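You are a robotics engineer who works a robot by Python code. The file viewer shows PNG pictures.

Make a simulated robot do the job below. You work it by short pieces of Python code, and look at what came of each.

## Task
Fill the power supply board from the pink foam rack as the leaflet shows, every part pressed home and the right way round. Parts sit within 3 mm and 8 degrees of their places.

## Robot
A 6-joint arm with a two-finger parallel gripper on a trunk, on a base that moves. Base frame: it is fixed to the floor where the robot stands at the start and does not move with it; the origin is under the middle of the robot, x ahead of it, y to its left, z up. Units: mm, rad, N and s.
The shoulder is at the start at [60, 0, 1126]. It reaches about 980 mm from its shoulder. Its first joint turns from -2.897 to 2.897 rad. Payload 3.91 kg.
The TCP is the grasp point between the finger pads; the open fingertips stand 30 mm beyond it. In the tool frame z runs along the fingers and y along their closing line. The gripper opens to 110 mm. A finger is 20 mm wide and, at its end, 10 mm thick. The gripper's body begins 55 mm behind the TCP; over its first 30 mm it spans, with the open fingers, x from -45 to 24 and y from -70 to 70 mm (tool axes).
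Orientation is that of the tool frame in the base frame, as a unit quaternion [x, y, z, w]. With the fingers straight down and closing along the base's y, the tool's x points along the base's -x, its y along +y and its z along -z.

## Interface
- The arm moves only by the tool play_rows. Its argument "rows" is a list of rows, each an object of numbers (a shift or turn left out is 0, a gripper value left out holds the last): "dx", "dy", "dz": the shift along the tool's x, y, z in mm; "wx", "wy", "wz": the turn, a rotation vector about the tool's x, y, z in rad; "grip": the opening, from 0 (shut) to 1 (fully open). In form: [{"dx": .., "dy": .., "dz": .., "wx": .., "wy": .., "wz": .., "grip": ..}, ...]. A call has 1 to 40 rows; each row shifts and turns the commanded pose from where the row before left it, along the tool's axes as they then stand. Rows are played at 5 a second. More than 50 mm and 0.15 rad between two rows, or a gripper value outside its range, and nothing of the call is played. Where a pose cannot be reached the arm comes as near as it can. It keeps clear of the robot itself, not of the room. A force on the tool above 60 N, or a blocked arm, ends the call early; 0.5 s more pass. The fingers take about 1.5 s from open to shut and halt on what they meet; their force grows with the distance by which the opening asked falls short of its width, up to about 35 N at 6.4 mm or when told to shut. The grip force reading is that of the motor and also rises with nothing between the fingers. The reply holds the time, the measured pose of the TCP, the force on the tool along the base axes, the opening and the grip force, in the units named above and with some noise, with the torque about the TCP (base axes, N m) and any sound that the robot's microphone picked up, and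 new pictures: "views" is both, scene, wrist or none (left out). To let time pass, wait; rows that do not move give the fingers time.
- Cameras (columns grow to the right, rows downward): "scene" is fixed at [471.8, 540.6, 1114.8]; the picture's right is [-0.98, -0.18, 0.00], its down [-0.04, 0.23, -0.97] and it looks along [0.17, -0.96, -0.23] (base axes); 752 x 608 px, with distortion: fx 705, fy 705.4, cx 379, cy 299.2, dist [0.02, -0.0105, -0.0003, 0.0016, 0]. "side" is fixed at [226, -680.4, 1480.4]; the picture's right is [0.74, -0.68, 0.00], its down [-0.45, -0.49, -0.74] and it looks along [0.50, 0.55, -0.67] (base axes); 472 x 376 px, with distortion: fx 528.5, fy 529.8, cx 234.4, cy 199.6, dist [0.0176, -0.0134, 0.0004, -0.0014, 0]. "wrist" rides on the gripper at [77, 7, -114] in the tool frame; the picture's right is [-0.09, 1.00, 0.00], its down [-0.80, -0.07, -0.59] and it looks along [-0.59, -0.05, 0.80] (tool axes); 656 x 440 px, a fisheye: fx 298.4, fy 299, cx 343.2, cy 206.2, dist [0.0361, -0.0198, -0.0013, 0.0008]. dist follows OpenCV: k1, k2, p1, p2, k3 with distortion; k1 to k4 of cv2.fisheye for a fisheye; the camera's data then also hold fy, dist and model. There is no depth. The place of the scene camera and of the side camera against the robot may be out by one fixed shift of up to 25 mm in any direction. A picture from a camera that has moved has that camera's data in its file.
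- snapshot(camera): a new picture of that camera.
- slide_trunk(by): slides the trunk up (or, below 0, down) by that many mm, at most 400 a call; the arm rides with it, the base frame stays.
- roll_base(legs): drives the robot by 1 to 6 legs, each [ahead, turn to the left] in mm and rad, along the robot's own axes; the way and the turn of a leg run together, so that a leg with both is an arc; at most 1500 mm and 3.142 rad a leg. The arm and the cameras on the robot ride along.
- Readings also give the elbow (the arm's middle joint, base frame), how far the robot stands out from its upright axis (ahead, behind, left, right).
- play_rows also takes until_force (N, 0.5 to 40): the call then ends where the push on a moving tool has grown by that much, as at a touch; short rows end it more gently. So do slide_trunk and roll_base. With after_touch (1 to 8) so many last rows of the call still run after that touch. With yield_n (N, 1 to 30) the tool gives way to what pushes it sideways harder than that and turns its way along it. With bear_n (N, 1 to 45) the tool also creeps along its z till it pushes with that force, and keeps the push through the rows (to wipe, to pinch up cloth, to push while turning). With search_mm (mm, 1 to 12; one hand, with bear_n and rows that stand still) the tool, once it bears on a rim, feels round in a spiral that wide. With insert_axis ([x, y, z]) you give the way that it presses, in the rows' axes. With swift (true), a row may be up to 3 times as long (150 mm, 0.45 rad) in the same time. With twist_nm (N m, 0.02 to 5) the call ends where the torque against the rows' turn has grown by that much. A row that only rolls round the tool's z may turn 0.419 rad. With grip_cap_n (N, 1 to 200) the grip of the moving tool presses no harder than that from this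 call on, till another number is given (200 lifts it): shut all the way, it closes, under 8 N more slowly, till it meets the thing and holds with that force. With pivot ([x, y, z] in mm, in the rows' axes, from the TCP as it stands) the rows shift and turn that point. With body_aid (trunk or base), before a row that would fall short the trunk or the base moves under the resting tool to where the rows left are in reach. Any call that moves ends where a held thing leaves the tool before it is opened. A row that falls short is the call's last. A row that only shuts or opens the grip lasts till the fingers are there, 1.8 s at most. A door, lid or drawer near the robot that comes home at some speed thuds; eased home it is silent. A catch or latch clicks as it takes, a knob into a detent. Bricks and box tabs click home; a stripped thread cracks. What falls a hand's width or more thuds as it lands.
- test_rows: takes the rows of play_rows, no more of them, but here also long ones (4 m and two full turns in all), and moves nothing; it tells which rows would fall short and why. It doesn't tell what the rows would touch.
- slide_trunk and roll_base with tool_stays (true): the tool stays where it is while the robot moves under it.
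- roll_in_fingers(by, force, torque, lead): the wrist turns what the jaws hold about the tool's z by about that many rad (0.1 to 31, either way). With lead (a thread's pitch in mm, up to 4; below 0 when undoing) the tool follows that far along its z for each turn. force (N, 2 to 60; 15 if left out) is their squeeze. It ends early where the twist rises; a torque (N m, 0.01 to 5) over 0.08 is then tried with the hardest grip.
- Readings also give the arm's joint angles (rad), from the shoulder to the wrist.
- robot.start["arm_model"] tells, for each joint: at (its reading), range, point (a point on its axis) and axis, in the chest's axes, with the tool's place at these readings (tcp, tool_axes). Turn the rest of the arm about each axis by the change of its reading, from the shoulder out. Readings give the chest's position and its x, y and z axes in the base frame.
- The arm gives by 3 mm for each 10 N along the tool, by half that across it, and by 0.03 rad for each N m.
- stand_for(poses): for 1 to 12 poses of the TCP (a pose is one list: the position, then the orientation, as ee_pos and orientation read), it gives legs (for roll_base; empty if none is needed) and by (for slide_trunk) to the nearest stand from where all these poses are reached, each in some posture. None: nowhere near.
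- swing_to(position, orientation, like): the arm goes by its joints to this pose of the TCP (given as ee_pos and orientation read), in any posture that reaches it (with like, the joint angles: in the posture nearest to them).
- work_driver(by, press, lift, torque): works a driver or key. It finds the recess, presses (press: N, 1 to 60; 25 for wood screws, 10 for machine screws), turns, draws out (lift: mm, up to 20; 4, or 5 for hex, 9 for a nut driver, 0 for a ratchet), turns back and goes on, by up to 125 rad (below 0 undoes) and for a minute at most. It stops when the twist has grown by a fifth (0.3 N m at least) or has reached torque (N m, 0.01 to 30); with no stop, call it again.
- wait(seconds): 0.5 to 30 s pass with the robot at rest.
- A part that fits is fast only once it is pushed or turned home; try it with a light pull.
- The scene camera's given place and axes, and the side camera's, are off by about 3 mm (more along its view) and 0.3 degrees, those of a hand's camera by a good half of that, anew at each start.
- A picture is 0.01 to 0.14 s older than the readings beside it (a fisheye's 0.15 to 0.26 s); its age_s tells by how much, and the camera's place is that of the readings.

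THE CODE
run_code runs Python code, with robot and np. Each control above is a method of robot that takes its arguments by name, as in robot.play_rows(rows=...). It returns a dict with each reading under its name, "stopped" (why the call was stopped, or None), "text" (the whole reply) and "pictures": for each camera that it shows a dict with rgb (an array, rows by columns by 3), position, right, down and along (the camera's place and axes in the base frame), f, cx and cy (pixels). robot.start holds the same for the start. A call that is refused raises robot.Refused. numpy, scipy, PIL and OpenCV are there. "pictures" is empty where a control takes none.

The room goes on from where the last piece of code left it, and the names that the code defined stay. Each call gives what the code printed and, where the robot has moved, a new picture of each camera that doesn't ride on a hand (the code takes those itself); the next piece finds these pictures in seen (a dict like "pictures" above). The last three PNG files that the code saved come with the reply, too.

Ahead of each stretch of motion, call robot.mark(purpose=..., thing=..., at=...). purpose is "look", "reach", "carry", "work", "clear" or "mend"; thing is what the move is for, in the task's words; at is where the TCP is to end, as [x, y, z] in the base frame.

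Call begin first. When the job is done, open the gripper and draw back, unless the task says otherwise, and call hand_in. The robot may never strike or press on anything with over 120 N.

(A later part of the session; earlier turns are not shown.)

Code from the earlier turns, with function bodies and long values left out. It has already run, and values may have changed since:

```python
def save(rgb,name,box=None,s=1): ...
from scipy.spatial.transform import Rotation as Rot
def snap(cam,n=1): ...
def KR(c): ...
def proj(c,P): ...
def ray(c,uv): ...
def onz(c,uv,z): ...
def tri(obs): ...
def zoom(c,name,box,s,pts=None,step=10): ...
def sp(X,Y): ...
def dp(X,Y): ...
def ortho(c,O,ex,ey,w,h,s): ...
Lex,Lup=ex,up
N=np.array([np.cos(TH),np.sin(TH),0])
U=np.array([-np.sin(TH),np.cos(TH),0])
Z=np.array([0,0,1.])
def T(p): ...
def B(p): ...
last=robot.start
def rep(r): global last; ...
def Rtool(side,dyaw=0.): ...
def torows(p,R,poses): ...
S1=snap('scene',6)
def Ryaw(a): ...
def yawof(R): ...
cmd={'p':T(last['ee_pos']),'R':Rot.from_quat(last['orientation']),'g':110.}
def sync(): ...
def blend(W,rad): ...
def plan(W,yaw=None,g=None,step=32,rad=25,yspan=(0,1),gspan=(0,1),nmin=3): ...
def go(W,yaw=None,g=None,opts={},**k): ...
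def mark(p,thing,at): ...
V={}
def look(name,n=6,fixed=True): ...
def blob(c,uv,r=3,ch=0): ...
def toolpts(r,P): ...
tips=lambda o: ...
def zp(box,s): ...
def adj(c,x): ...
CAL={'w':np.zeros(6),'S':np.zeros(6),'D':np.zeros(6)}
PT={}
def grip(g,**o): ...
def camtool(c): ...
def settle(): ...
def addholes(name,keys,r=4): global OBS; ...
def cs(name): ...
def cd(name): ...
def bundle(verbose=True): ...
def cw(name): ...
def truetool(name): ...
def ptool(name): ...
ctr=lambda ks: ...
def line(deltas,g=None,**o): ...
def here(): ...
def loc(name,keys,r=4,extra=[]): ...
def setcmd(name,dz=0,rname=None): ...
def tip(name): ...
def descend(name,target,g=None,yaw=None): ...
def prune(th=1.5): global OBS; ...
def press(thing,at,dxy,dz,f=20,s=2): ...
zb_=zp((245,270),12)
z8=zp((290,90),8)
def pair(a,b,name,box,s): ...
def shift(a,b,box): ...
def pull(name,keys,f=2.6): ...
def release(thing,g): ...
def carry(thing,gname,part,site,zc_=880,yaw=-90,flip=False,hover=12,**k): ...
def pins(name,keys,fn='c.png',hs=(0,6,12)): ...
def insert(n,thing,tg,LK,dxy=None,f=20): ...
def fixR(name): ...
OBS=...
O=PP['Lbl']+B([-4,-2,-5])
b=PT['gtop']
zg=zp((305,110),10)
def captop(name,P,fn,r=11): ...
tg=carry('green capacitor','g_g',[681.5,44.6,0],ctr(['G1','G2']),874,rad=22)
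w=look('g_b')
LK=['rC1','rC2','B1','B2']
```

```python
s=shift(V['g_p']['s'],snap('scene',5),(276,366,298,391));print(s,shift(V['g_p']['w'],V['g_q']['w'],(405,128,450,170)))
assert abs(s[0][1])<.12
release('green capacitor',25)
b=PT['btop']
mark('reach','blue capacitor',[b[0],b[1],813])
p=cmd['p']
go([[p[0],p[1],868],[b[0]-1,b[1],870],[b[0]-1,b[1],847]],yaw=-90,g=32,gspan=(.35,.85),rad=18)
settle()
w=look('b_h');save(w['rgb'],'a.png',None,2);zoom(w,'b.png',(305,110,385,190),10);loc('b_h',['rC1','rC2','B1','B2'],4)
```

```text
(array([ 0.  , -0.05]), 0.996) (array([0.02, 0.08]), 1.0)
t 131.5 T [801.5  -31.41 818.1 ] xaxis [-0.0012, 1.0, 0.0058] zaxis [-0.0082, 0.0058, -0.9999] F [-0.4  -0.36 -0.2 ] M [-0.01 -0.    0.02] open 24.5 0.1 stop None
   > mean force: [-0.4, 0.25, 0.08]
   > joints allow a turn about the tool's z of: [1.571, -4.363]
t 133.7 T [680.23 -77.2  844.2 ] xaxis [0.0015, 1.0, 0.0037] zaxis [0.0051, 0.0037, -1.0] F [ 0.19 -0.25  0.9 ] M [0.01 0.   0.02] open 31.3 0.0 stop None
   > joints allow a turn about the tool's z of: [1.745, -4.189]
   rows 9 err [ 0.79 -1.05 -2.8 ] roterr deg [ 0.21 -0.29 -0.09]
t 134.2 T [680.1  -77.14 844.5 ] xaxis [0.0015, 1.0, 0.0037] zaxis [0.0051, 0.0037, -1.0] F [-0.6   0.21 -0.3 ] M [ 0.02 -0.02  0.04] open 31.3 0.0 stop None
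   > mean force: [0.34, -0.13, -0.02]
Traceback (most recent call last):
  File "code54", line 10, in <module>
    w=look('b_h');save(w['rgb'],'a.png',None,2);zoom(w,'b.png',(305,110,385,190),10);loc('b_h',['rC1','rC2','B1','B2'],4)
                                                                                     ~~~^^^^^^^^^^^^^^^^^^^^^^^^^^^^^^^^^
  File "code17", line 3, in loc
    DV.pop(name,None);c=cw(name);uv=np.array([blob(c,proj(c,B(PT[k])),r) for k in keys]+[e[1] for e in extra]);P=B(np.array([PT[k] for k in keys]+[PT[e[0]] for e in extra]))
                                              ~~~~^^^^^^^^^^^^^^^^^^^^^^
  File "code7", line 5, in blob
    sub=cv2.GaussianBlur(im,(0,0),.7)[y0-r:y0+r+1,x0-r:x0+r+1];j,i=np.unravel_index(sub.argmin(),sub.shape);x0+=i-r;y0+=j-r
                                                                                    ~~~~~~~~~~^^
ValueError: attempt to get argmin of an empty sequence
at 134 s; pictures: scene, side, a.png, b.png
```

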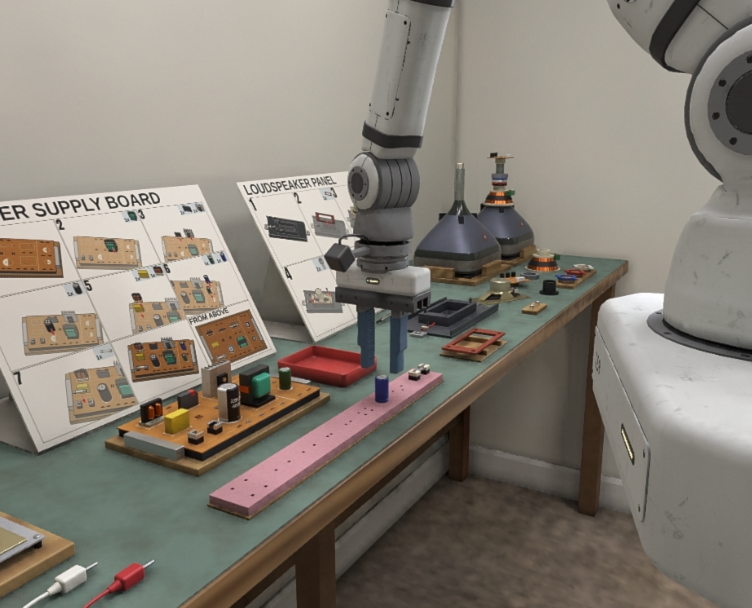

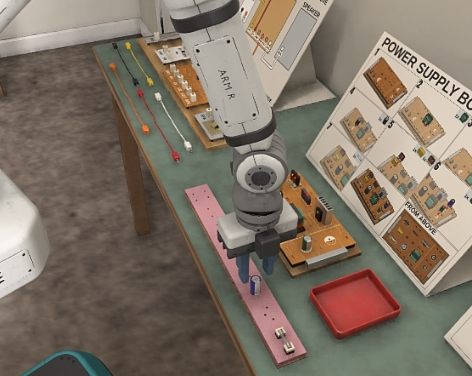

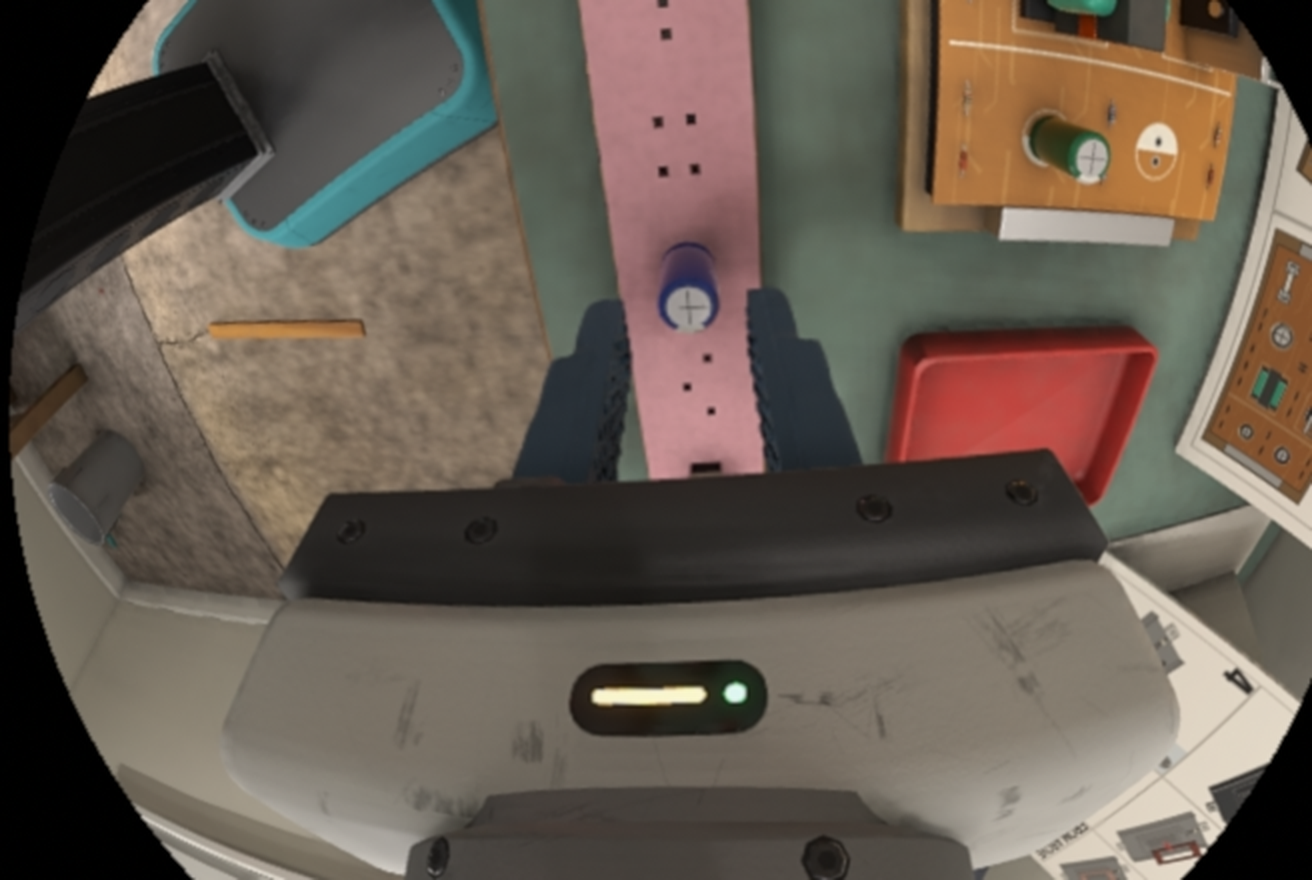

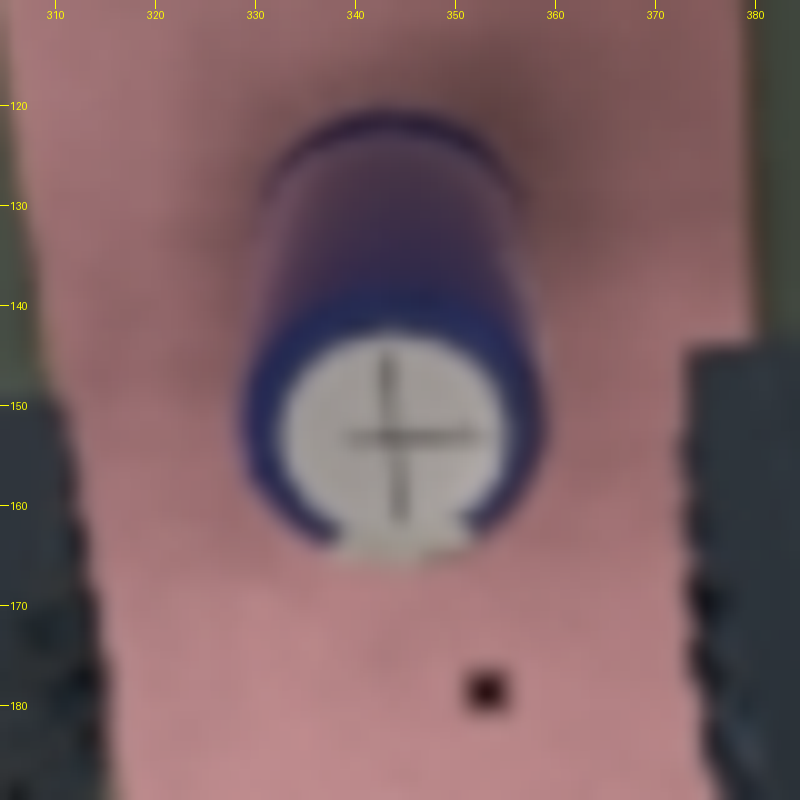

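```python
w=V['b_h']['w']
addholes('b_h',['rC2','B1','B2'],3)
OBS+=[('b_h','btop',zg(393,437),.2)]
loc('b_h',['rC2','B1','B2'],3,extra=[('btop',zg(393,437))])
addholes('g_b',['rC1','rC2','B1','B2'],3)
for k,uv in {'rK1':(658,122),'rK2':(690,119),'rK3':(663,171),'rK4':(695,169),'rH1':(707,358),'rH2':(711,411),'rH3':(687,387)}.items():
    uv=blob(w,np.array(uv)/2,4);P=onz(cw('b_h'),uv,773.1);PT[k]=T(P);OBS.append(('b_h',k,uv,.15))
    if k[1]=='K': OBS.append(('g_b',k,blob(V['g_b']['w'],proj(cw('g_b'),P),4),.15))
    else: OBS+=[('S',k,blob(V['k_b']['s'],proj(cs('k_b'),P),2),.3),('D',k,blob(V['k_b']['d'],proj(cd('k_b'),P),2),.3)]
bundle(False);prune();ptool('b_h');b=PT['btop'];print(b,[PT[k] for k in('rK1','rK4','rH1','rH2','rH3')])
descend('b_h',[b[0],b[1],813],g=28)
grip(0)
w=look('b_g',6,False);zoom(w,'b.png',(305,120,385,215),8);loc('b_g',['rK1','rK2','rK3','rK4','B1','B2'],4);captop('b_g',b,'a.png')
```

```text
rC2 [-1.28 -0.64]; B1 [-0.03  0.02]; B2 [-0.09  0.07]; 
   res px 0.06
b_h tool [679.98 -77.64 845.41] yaw -89.88 tip [680.1  -77.56 815.41] zax [0.0039, 0.0027, -1.0] | cam [679.09 -77.21 845.92] ee [680.1  -77.14 844.5 ]
rC1 [-0.1   0.11]; rC2 [ 0.11 -0.21]; B1 [ 0.04 -0.02]; B2 [-0.09  0.07]; 
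rms 0.5164194740509004 zb 782.8619256803138 w [-0.15  0.85 -1.85] [-0.07 -0.02 -0.05] S [5.24 5.29 1.01] [ 0.09 -0.1   0.11] D [-7.61  7.84 -1.99] [0.05 0.23 0.  ]
b_h tool [679.6  -77.44 845.36] yaw -89.94 tip [679.73 -77.34 815.36] zax [0.0044, 0.0034, -1.0] | cam [679.09 -77.21 845.92] ee [680.1  -77.14 844.5 ]
[680.14 -75.97 805.66] [array([675.16, -27.13, 773.37]), array([685.1 , -43.14, 773.3 ]), array([ 684.06, -112.95,  773.12]), array([ 683.99, -137.05,  773.1 ]), array([ 675.57, -124.96,  773.12])]
t 135.6 T [678.98 -74.88 812.8 ] xaxis [0.0015, 1.0, 0.0037] zaxis [0.0051, 0.0037, -1.0] F [0.28 0.1  0.4 ] M [ 0.03 -0.01 -0.03] open 28.5 0.1 stop None
   > joints allow a turn about the tool's z of: [1.745, -4.189]
   rows 5 err [-0.86 -0.1  -1.84] roterr deg [ 0.21 -0.29 -0.09]
t 136.3 T [679.17 -74.82 812.5 ] xaxis [0.0015, 1.0, 0.0037] zaxis [0.0051, 0.0037, -1.0] F [-1.19 -0.84  0.2 ] M [ 0.02  0.01 -0.02] open 16.5 35.2 stop None
   > mean force: [0.06, 0.14, -0.12]
   > joints allow a turn about the tool's z of: [1.745, -4.189]
   res px 0.06
b_g tool [679.96 -75.   812.73] yaw -89.94 tip [680.08 -74.9  782.73] zax [0.0039, 0.0035, -1.0] | cam [680.07 -75.48 813.08] ee [679.17 -74.82 812.5 ]
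at 136 s; pictures: scene, side, b.png, a.png
```

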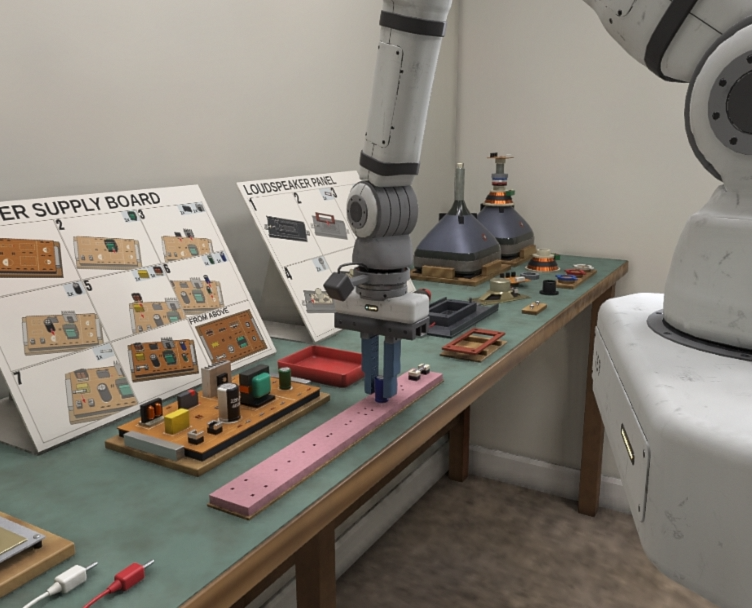

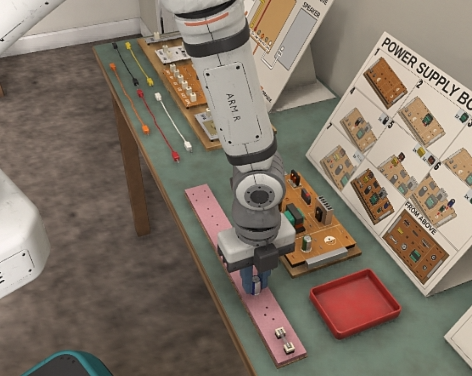

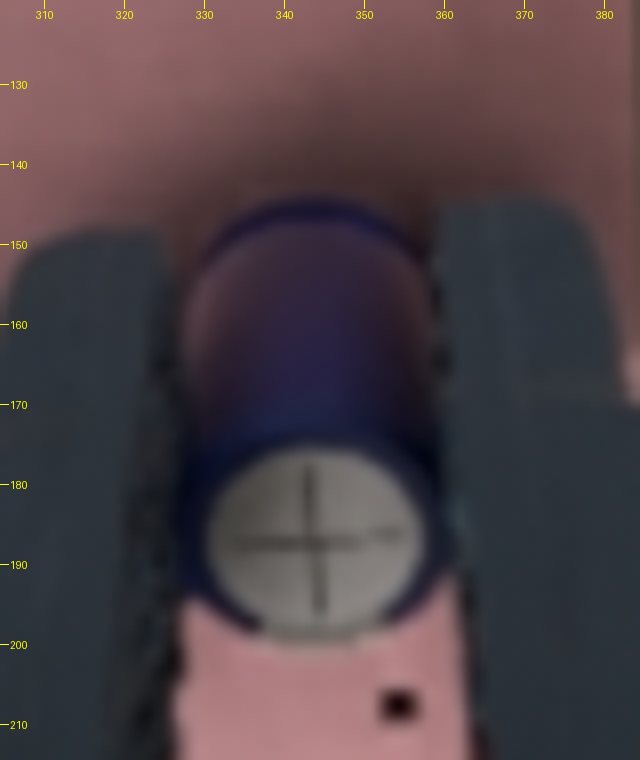

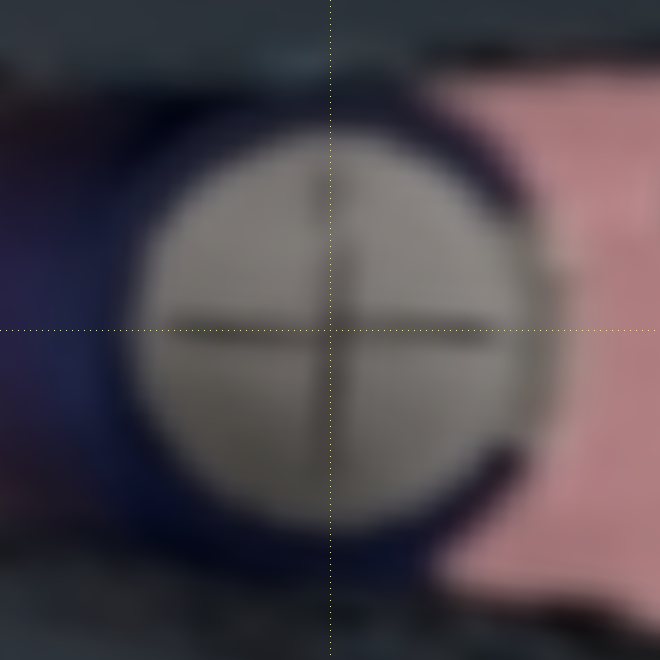

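```python
tg=carry('blue capacitor','b_g',b,ctr(['B1','B2']),872,yaw=90,flip=True,yspan=(.12,.9),rad=22,hover=13)
w=look('b_b');save(w['rgb'],'a.png',None,2);pair(V['b_g']['w'],w,'b.png',(305,110,385,210),7)
LK=['rK1','rK2','rK3','rK4'];loc('b_b',LK,4);pins('b_b',['B1','B2']);print(tg-tip('b_b'))
```

```text
t 143.6 T [850.74 -31.51 835.9 ] xaxis [-0.0032, -1.0, -0.0016] zaxis [0.0012, 0.0016, -1.0] F [-0.44 -0.26 -0.3 ] M [ 0.01  0.01 -0.02] open 16.5 34.8 stop None
   > joints allow a turn about the tool's z of: [4.712, -1.222]
   rows 34 err [0.61 0.7  0.54] roterr deg [ 0.09 -0.07 -0.18]
t 144.1 T [850.81 -31.7  835.8 ] xaxis [-0.0043, -1.0, -0.0016] zaxis [0.0012, 0.0016, -1.0] F [-0.98 -0.24 -0.5 ] M [0.03 0.   0.01] open 16.5 35.0 stop None
   > mean force: [0.14, -0.15, -0.04]
target [850.13 -32.22] 822.3578617933722
   res px 0.14
b_b tool [851.15 -31.21 837.67] yaw 89.74 tip [851.18 -31.02 807.68] zax [0.0008, 0.0065, -1.0] | cam [851.14 -31.42 837.65] ee [850.81 -31.7  835.8 ]
[ -1.04  -1.19 -15.32]
at 144 s; pictures: scene, side, a.png, b.png, c.png
```

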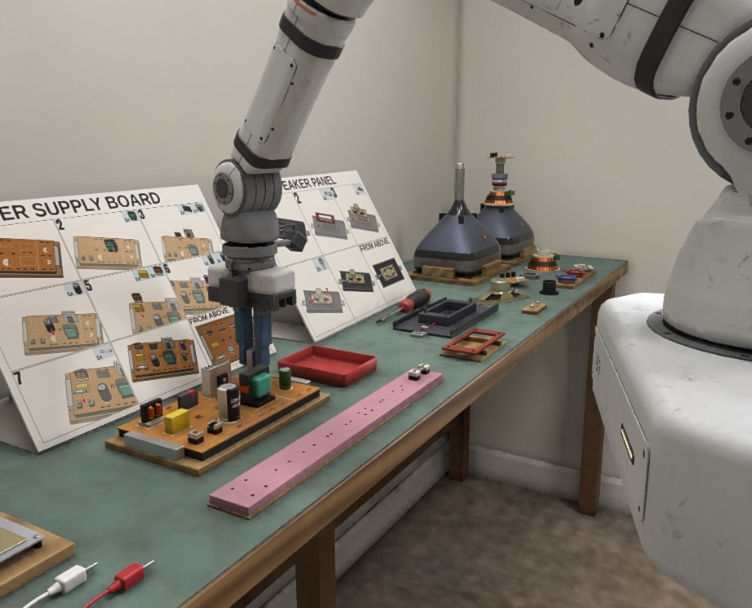

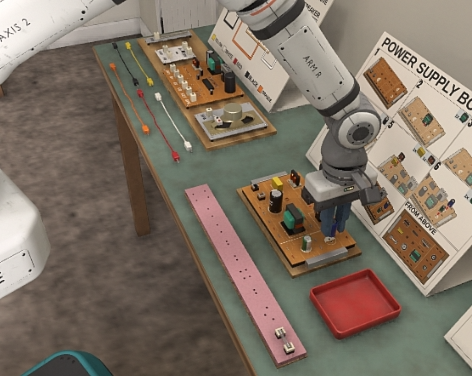

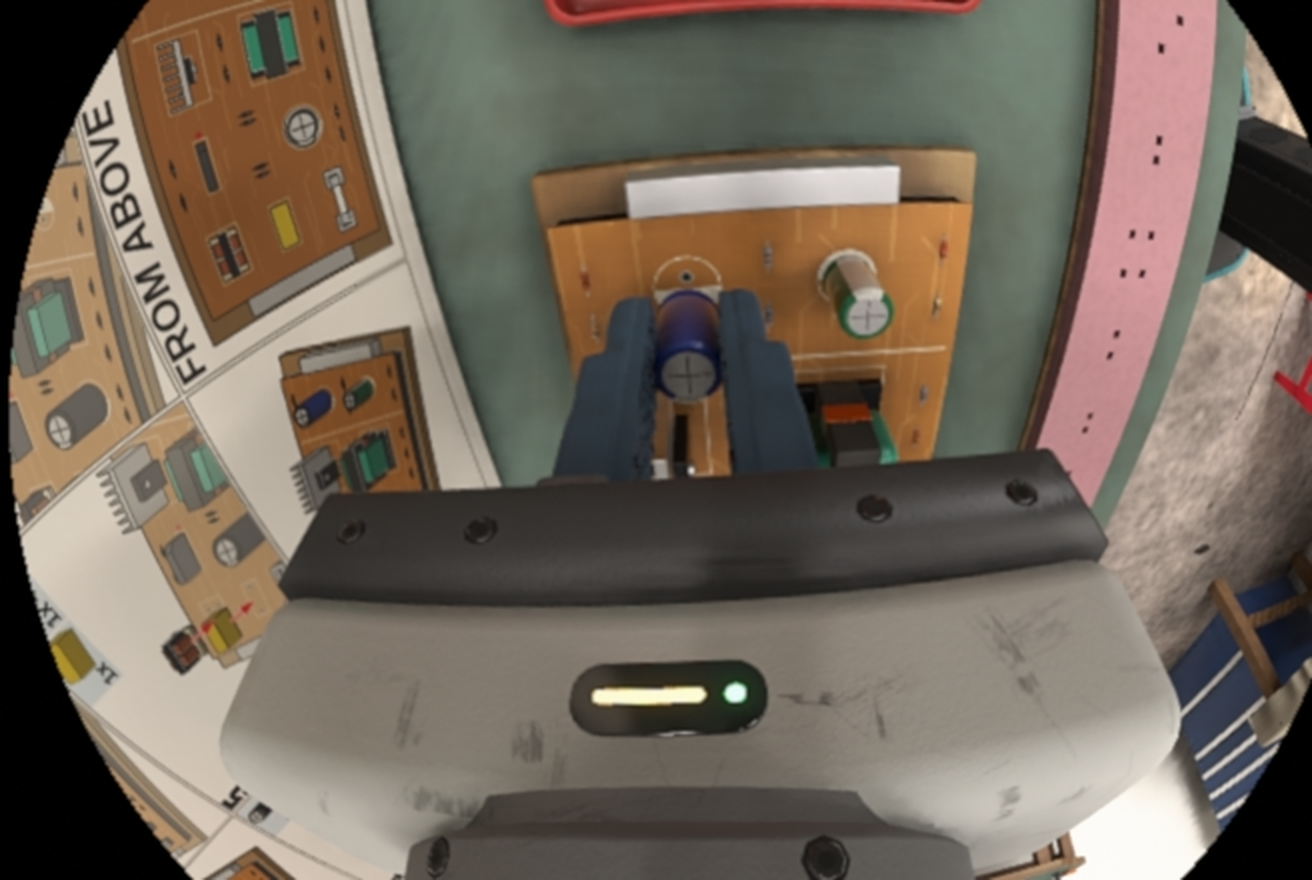

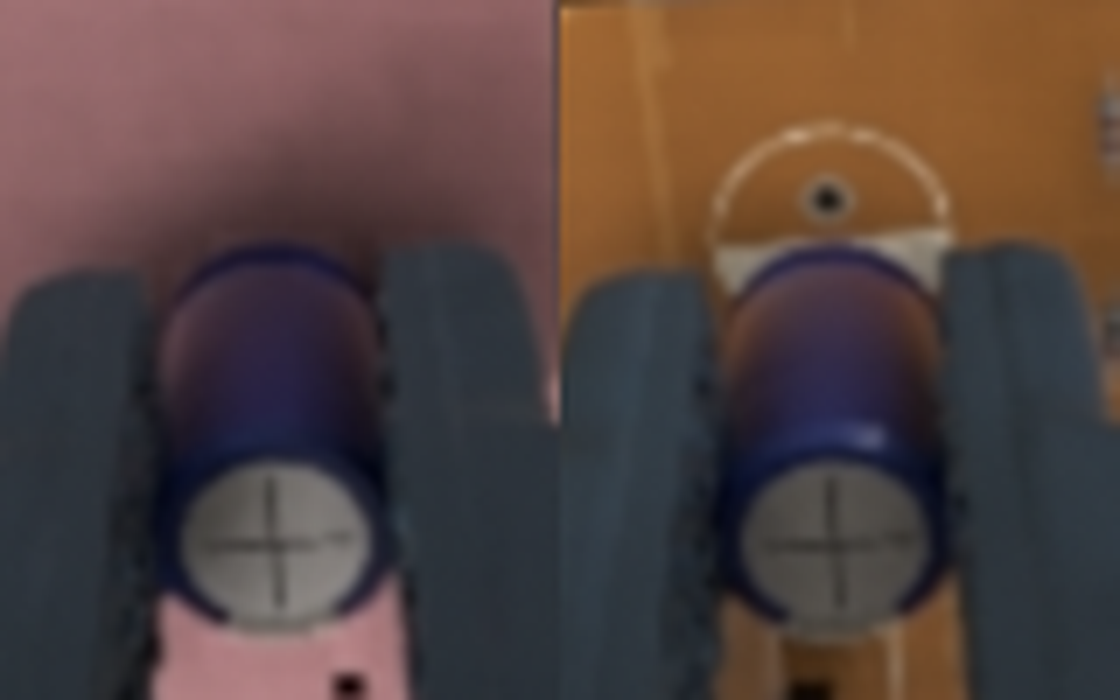

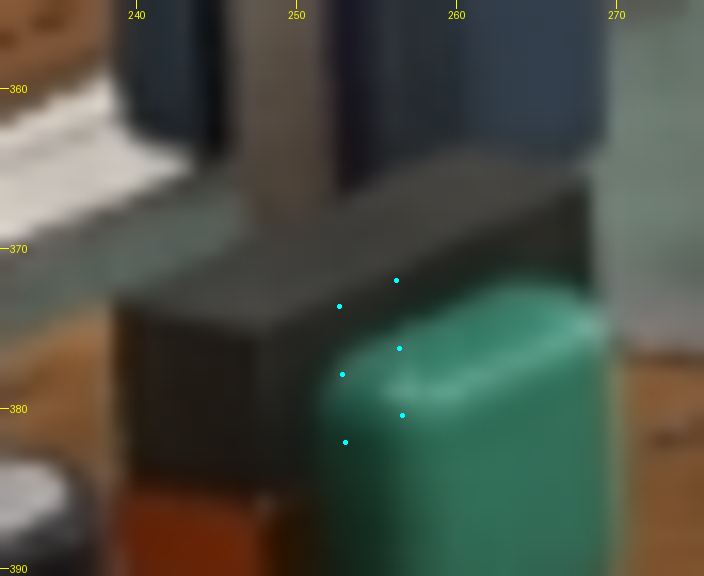

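```python
LK=['rK1','rK2','rK3','rK4','rH1','rH3','rC1','rC2'];loc('b_b',LK+['B2'],4);d=tg-tip('b_b');print(d)
assert np.abs(d[:2]).max()<2.5
insert('b','blue capacitor',tg,LK,f=20)
pair(V['b_g']['w'],snap('wrist',4),'b.png',(305,110,385,210),6);zoom(snap('side',4),'c.png',(290,200,370,275),9)
print(shift(V['b_p']['s'],snap('scene',5),(238,345,270,364)))
```

```text
res px 0.2
b_b tool [850.08 -30.39 836.53] yaw 89.86 tip [850.11 -30.19 806.53] zax [0.0012, 0.0068, -1.0] | cam [851.14 -31.42 837.65] ee [850.81 -31.7  835.8 ]
[  0.02  -2.03 -14.18]
t 144.9 T [850.74 -33.32 829.  ] xaxis [-0.0043, -1.0, -0.0012] zaxis [-0.0016, 0.0012, -1.0] F [-2.58 -0.49  0.9 ] M [-0.03  0.12  0.  ] open 16.5 34.8 stop None
   > joints allow a turn about the tool's z of: [4.712, -1.222]
t 148.4 T [849.9  -33.93 821.  ] xaxis [-0.0031, -1.0, -0.0059] zaxis [0.0091, 0.0058, -0.9999] F [-3.77  0.47  4.4 ] M [-0.    0.16  0.05] open 16.5 35.0 stop stopped in row 3: it sank and bears again, or is held from two sides; the commanded pose is now the measured one
   > mean force: [-2.21, 0.06, 8.57]
   > joints allow a turn about the tool's z of: [4.712, -1.222]
   > the tool went since the first touch: [-0.5, -0.8, -5.6]
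   > heard: snap
   > stopped in row 3: it sank and bears again, or is held from two sides; the commanded pose is now the measured one
   res px 0.16
b_p tool [849.83 -32.75 822.44] yaw 89.82 tip [850.05 -32.43 792.44] zax [0.0076, 0.0105, -0.9999] | cam [849.67 -32.69 822.07] ee [849.9  -33.93 821.  ]
from home [-0.08 -0.22  0.09]
t 149.2 T [849.84 -34.06 821.  ] xaxis [-0.0031, -1.0, -0.0075] zaxis [0.0102, 0.0075, -0.9999] F [-1.85  2.53 -3.9 ] M [ 0.04  0.06 -0.02] open 16.5 35.1 stop None
   > mean force: [-0.9, 2.32, -4.0]
   > joints allow a turn about the tool's z of: [4.712, -1.222]
   res px 0.21
b_q tool [850.02 -32.89 822.12] yaw 89.83 tip [850.25 -32.5  792.12] zax [0.0078, 0.013, -0.9999] | cam [850.43 -33.14 821.93] ee [849.84 -34.06 821.  ]
rise -0.32
(array([ 0.07, -0.07]), 0.995)
at 149 s; pictures: scene, side, b.png, c.png
```

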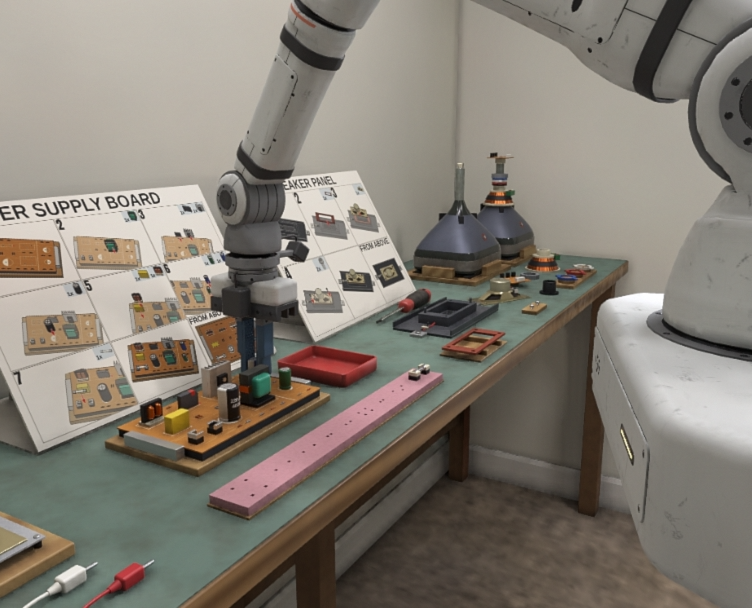

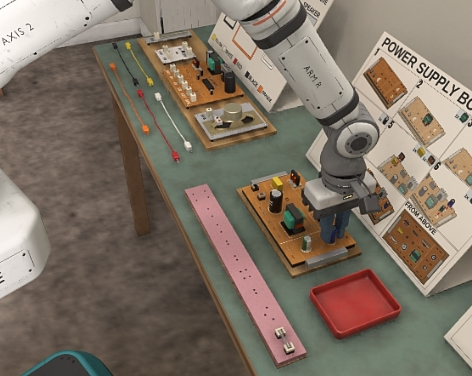

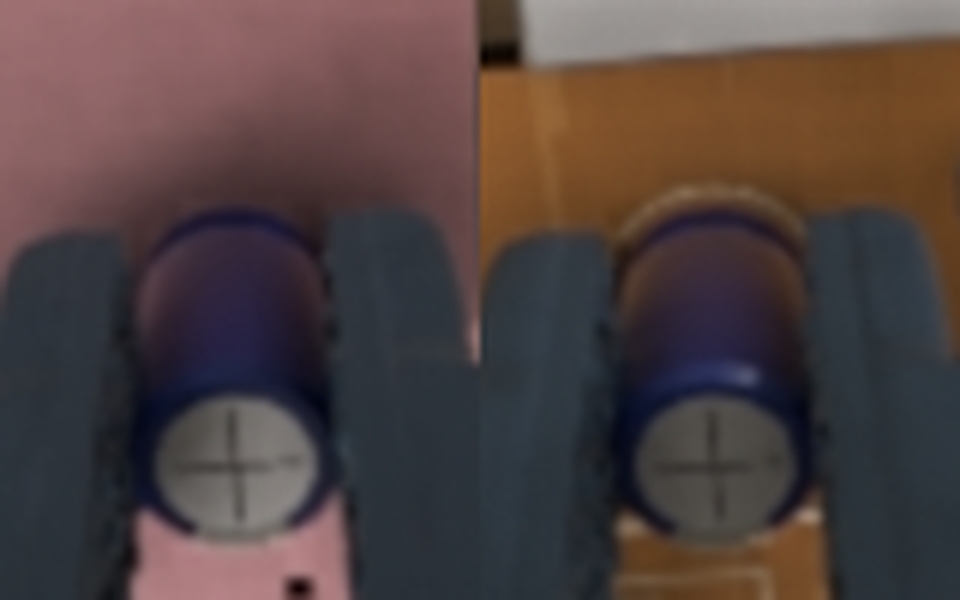

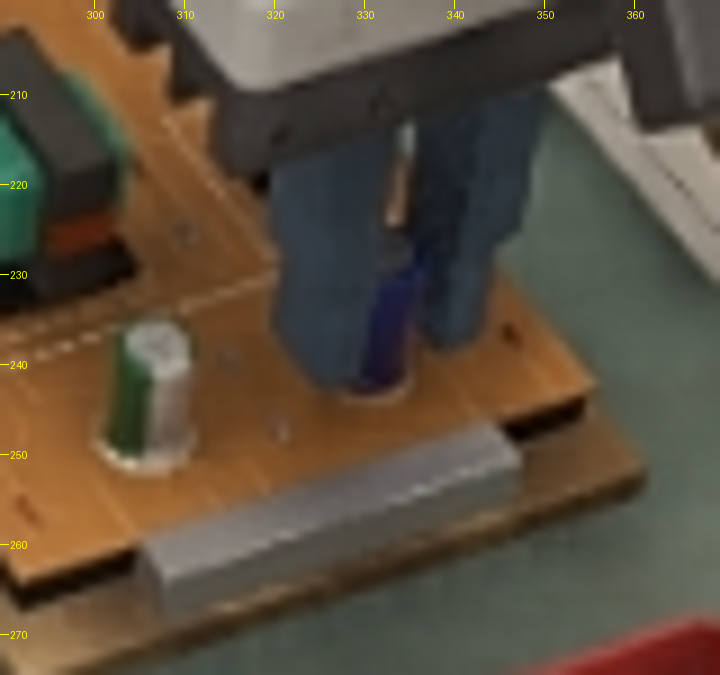

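```python
zA=zp((285,18),12);zB=zp((150,35),12)
cl={'Lout_near':((141,150),(545,907)),'Lout_far':((447,113),(352,948)),'Lin_near':((172,405),(497,708)),'Lin_far':((474,373),(303,760)),
'Rin_near':((227,793),(416,413)),'Rin_far':((520,763),(220,467)),'Rout_near':((258,1030),(373,205)),'Rout_far':((550,1003),(170,270))}
CL={}
for k,(a,b_) in cl.items():
    P,e=tri([(cw('c_b'),zA(*a)),(cw('v2'),zB(*b_))]);CL[k]=T(P);print(k,T(P),e)
print(np.mean(list(CL.values()),0))
zc_=np.mean(list(CL.values()),0)[2];zt=zc_-CAL['zb']+773.1
ims=[ortho(cw(v),B([798,160,zc_]),-U,-N,50,26,20) for v in('c_b','y_b')]
ims+=[ortho(cw('h_h'),B([693,-157,zt]),-U,-N,50,26,20)]
save(np.vstack(ims),'a.png')
for uv in [(346,795),(497,788),(357,901),(503,893),(378,1053),(516,1044),(383,1143),(523,1136),(423,838),(446,1113)]: print(uv,T(onz(cw('h_h'),z8(*uv),zt)))
for uv in [(360,712),(457,682),(400,812),(490,757),(465,900),(555,867),(505,998),(598,950)]: print(uv,T(onz(CAL['C']['D'],zb_(*uv),zt)))
zoom(S1,'b.png',(470,170,515,220),16,step=5)
```

```text
Lout_near [777.14 154.97 794.02] [array([0.1, 0.2]), array([0.1, 0.2])]
Lout_far [790.36 154.91 794.23] [array([0.1, 0.2]), array([0.1, 0.1])]
Lin_near [776.95 143.26 793.48] [array([0.2, 0.4]), array([0.2, 0.3])]
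Lin_far [790.21 143.32 793.83] [array([0. , 0.1]), array([0., 0.])]
Rin_near [776.97 125.54 794.16] [array([0., 0.]), array([0., 0.])]
Rin_far [790.29 125.47 794.04] [array([-0. , -0.1]), array([-0. , -0.1])]
Rout_near [776.8  113.81 793.67] [array([0.1, 0.2]), array([0.1, 0.2])]
Rout_far [790.43 113.84 793.81] [array([0., 0.]), array([0., 0.])]
[783.64 134.39 793.91]
(346, 795) [ 673.24 -163.15  784.14]
(497, 788) [ 686.77 -163.58  784.14]
(357, 901) [ 673.03 -174.8   784.14]
(503, 893) [ 686.53 -175.06  784.14]
(378, 1053) [ 673.2  -192.88  784.14]
(516, 1044) [ 686.6  -192.93  784.14]
(383, 1143) [ 672.56 -204.42  784.14]
(523, 1136) [ 686.55 -204.72  784.14]
(423, 838) [ 679.71 -168.36  784.14]
(446, 1113) [ 679.15 -201.05  784.14]
(360, 712) [ 673.94 -161.51  784.14]
(457, 682) [ 687.44 -162.35  784.14]
(400, 812) [ 672.   -176.75  784.14]
(490, 757) [ 686.19 -174.01  784.14]
(465, 900) [ 673.77 -191.28  784.14]
(555, 867) [ 686.32 -191.5   784.14]
(505, 998) [ 672.02 -205.5   784.14]
(598, 950) [ 685.72 -204.06  784.14]
at 149 s; pictures: a.png, b.png
```

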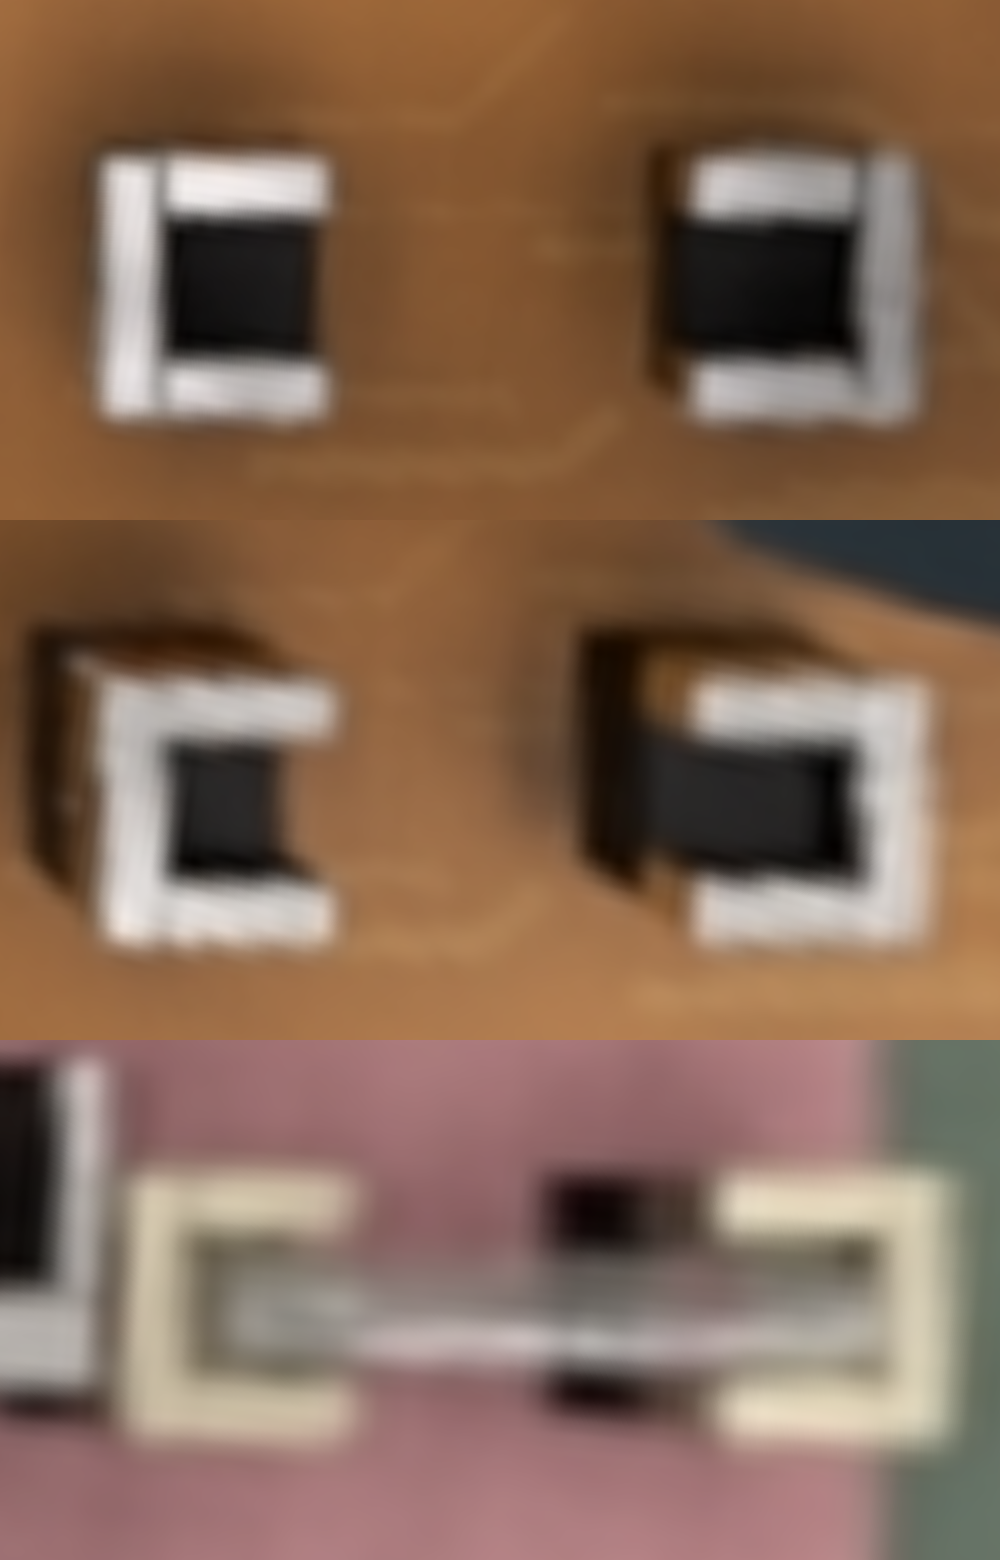

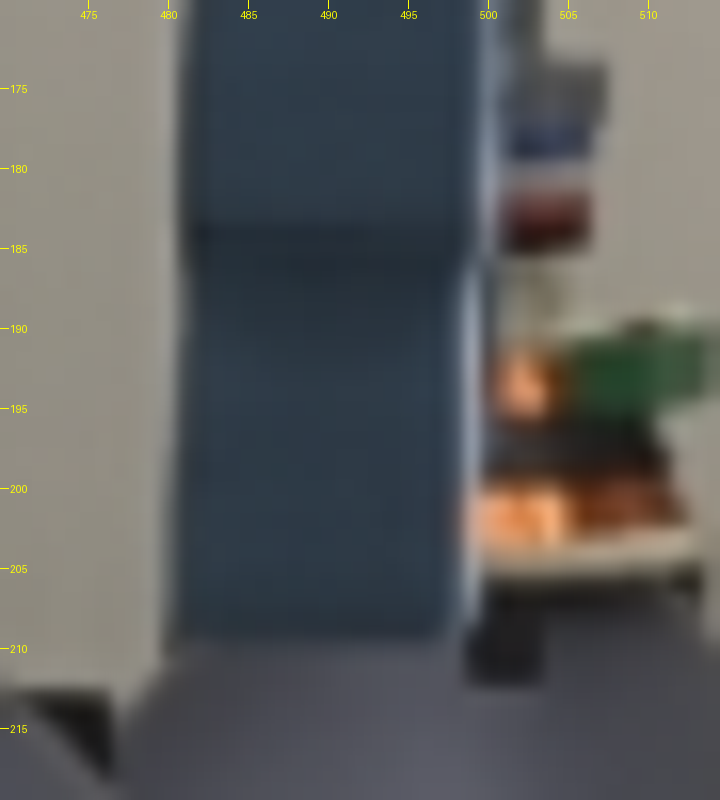

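```python
s=adj(snap('scene',16),CAL['S']);d_=adj(snap('side',16),CAL['D'])
pp=[proj(s,B([679.9,u,zt+h])) for u in(-180,-184,-188) for h in(0,)]+[proj(s,B([n,u,z])) for n in(673.25,686.55) for u in(-163.4,) for z in(zt,773.1)]+[proj(s,B([673.25,u,z])) for u in(-175,-193,-204.5) for z in(zt,773.1)]
zoom(s,'a.png',(402,357,436,385),30,pts=pp,step=2)
zoom(s,'b.png',(402,357,436,385),30,step=2)
pp=[proj(d_,B([679.9,u,zt+h])) for u in(-167,-180,-184,-188,-201) for h in(0,)]+[proj(d_,B([n,u,zt])) for n in(673.25,686.55) for u in(-163.4,-175,-193,-204.5)]
zoom(d_,'c.png',(268,322,300,358),26,pts=pp,step=2)
```

```text
at 149 s; pictures: a.png, b.png, c.png
```

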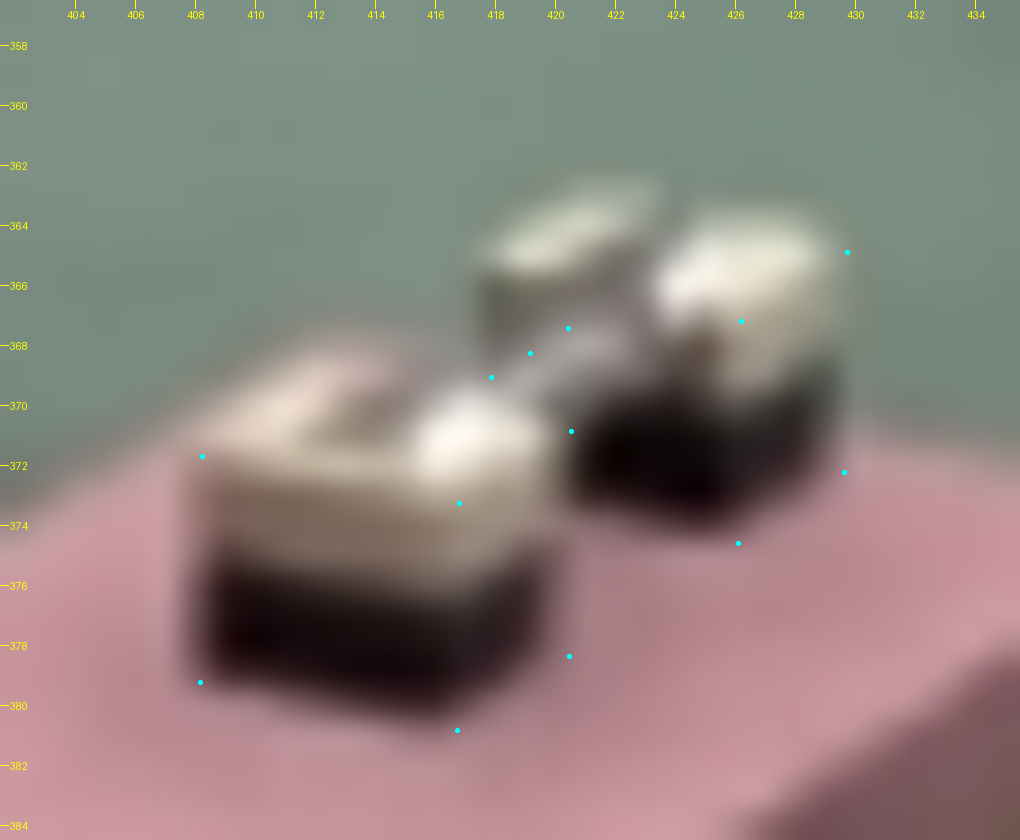

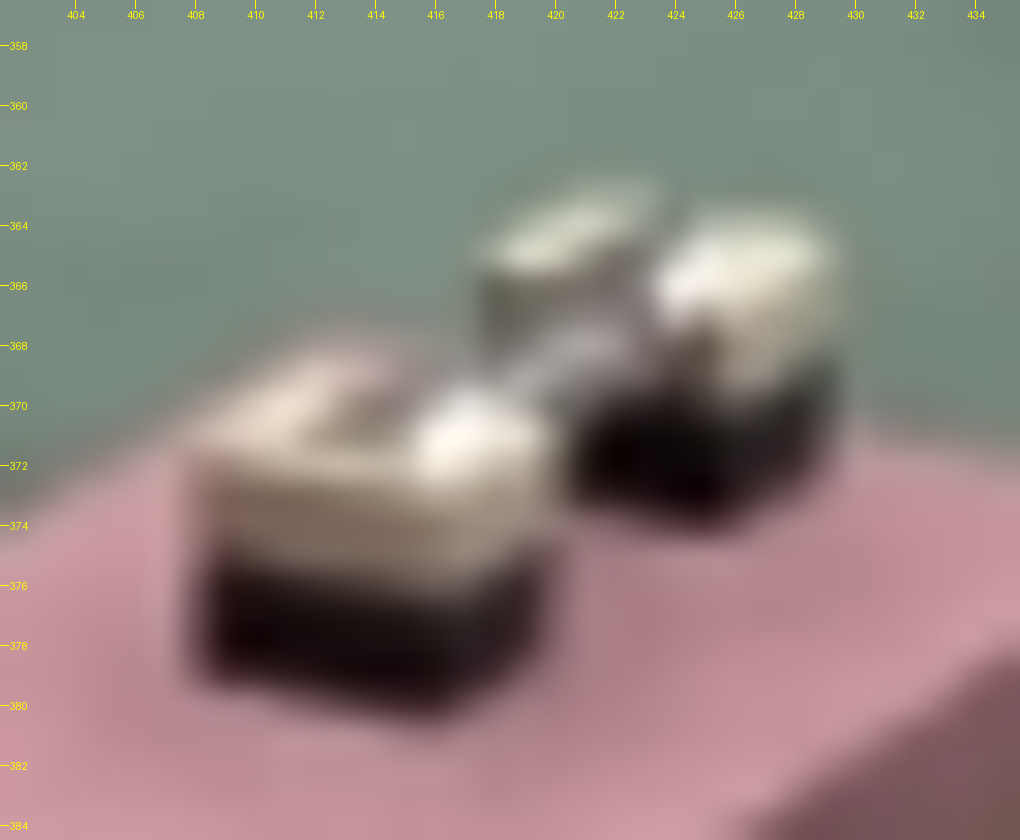

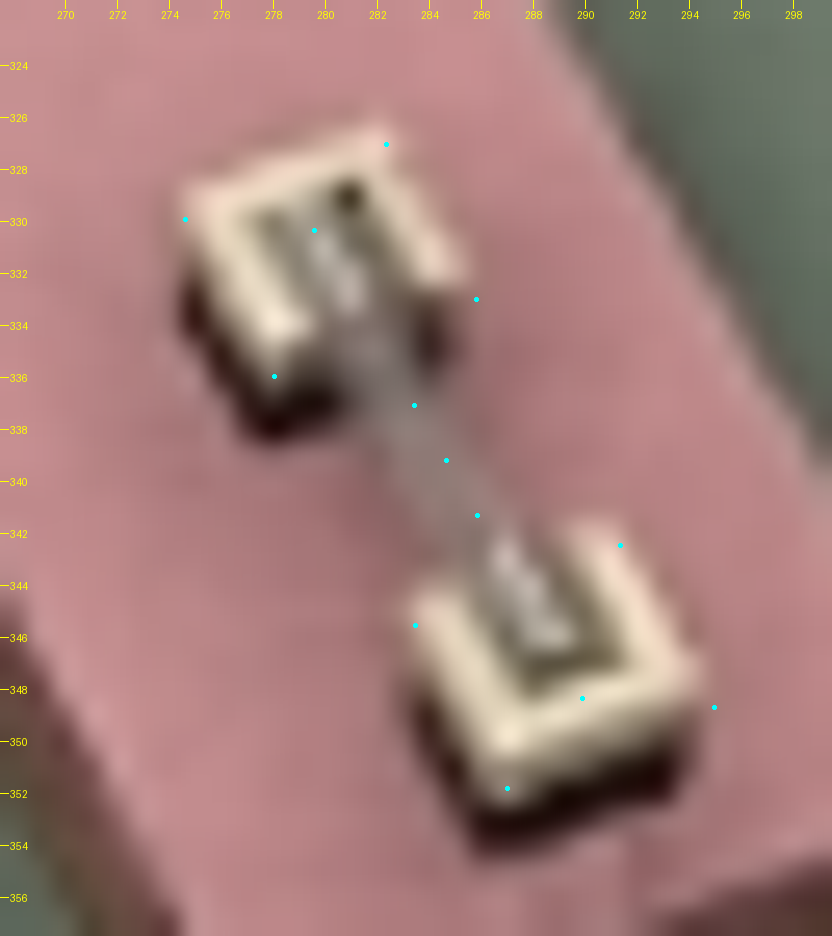

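```python
from scipy.spatial.transform import Slerp
th=np.radians(40)
zt_=-np.sin(th)*U-np.cos(th)*Z;xt_=-np.cos(th)*U+np.sin(th)*Z
RF=Rot.from_matrix(np.c_[xt_,np.cross(zt_,xt_),zt_]);CO=np.array([-10,0,30.])
def tcp_for(corner): return np.array(corner)-T(RF.apply(CO))
def corner(name):
    p,R=truetool(name);return T(p+R.apply(CO))
def planR(W,R1,g=None,rspan=(0,1),gspan=(0,1),step=32,rad=20,nmin=3):
    C=blend([cmd['p']]+list(W),rad);s=np.r_[0,np.cumsum(np.linalg.norm(np.diff(C,axis=0),axis=1))];Lg=s[-1]
    sl=Slerp([0,1],Rot.concatenate([cmd['R'],R1]))
    for n in range(max(nmin,int(np.ceil(np.sqrt(Lg/2.5)))),41):
        t=np.arange(1,n+1)/n; f=.25*t+.75*(t*t*(3-2*t))
        P=np.array([np.interp(f*Lg,s,C[:,k]) for k in range(3)]).T
        fr=np.clip((t-rspan[0])/(rspan[1]-rspan[0]),0,1);fr=np.clip(.5*fr+.5*fr*fr*(3-2*fr),0,1);fg=np.clip((t-gspan[0])/(gspan[1]-gspan[0]),0,1)
        poses=[(B(P[i]),sl(fr[i]),None if g is None else cmd['g']+(g-cmd['g'])*fg[i]) for i in range(n)]
        rows=torows(B(cmd['p']),cmd['R'],poses)
        if max(np.linalg.norm([r['dx'],r['dy'],r['dz']]) for r in rows)<=step and max(np.linalg.norm([r['wx'],r['wy'],r['wz']]) for r in rows)<=.11: break
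    return rows,poses
def goR(W,R1,g=None,opts={},**k):
    rows,poses=planR(W,R1,g,**k);r=rep(robot.play_rows(rows=rows,**opts));cmd['p']=T(poses[-1][0]);cmd['R']=R1
    if g is not None: cmd['g']=g
    return r
fr_=np.array([679.8,-183.6,zt]);fb_=np.mean(list(CL.values()),0)
p=cmd['p'];hv=tcp_for(fr_+[0,1.15,12])
W=[[p[0],p[1],874],[hv[0],hv[1],858],hv]
rows,poses=planR(W,RF,20,rspan=(.33,.95),gspan=(.4,.9))
more=torows(poses[-1][0],RF,[(B(tcp_for(q)),RF,None) for q in(fr_+[0,1,-6.5],fr_+[0,1,60],fb_+[0,1,50],fb_+[0,1,-6.5])])
t=robot.test_rows(rows=rows+more);print(t['text'])
assert 'every row is in reach' in t['text']
release('blue capacitor',27)
mark('reach','fuse',tcp_for(fr_+[0,1.15,-6.5]))
goR(W,RF,20,rspan=(.33,.95),gspan=(.4,.9));settle();print(last['joint angles'])
w=look('f_h');save(w['rgb'],'a.png',None,2);zoom(w,'b.png',(305,120,385,235),9);ptool('f_h');print(corner('f_h'))
```

```text
every row is in reach
t 150.4 T [850.16 -34.05 820.8 ] xaxis [-0.0031, -1.0, -0.0087] zaxis [0.0086, 0.0086, -0.9999] F [ 0.1  -0.28 -0.2 ] M [-0.01  0.01  0.02] open 26.6 0.0 stop None
   > mean force: [-0.44, 0.36, 0.26]
   > joints allow a turn about the tool's z of: [4.712, -1.222]
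t 153.5 T [ 681.27 -171.75  823.7 ] xaxis [0.0008, -0.7649, 0.6442] zaxis [0.0032, -0.6442, -0.7649] F [ 0.28  0.1  -0.4 ] M [-0.   -0.02  0.01] open 20.5 0.0 stop None
   > joints allow a turn about the tool's z of: [3.142, -2.618]
t 154.0 T [ 681.03 -172.58  824.4 ] xaxis [0.0014, -0.7654, 0.6435] zaxis [0.0063, -0.6435, -0.7654] F [-0.35  0.09  0.4 ] M [-0.    0.01  0.01] open 20.5 0.1 stop None
   > mean force: [-0.59, -0.15, -0.04]
[0.646, 0.918, 0.0, 2.054, -1.681, 0.663, -0.258]
f_h tool [ 682.33 -170.13  823.84] yaw 90.06 tip [ 682.51 -189.34  800.8 ] zax [0.0061, -0.6405, -0.7679] | cam [ 682.33 -170.13  823.84] ee [ 681.03 -172.58  824.4 ]
[ 682.5  -181.67  794.39]
at 154 s; pictures: scene, side, a.png, b.png
```

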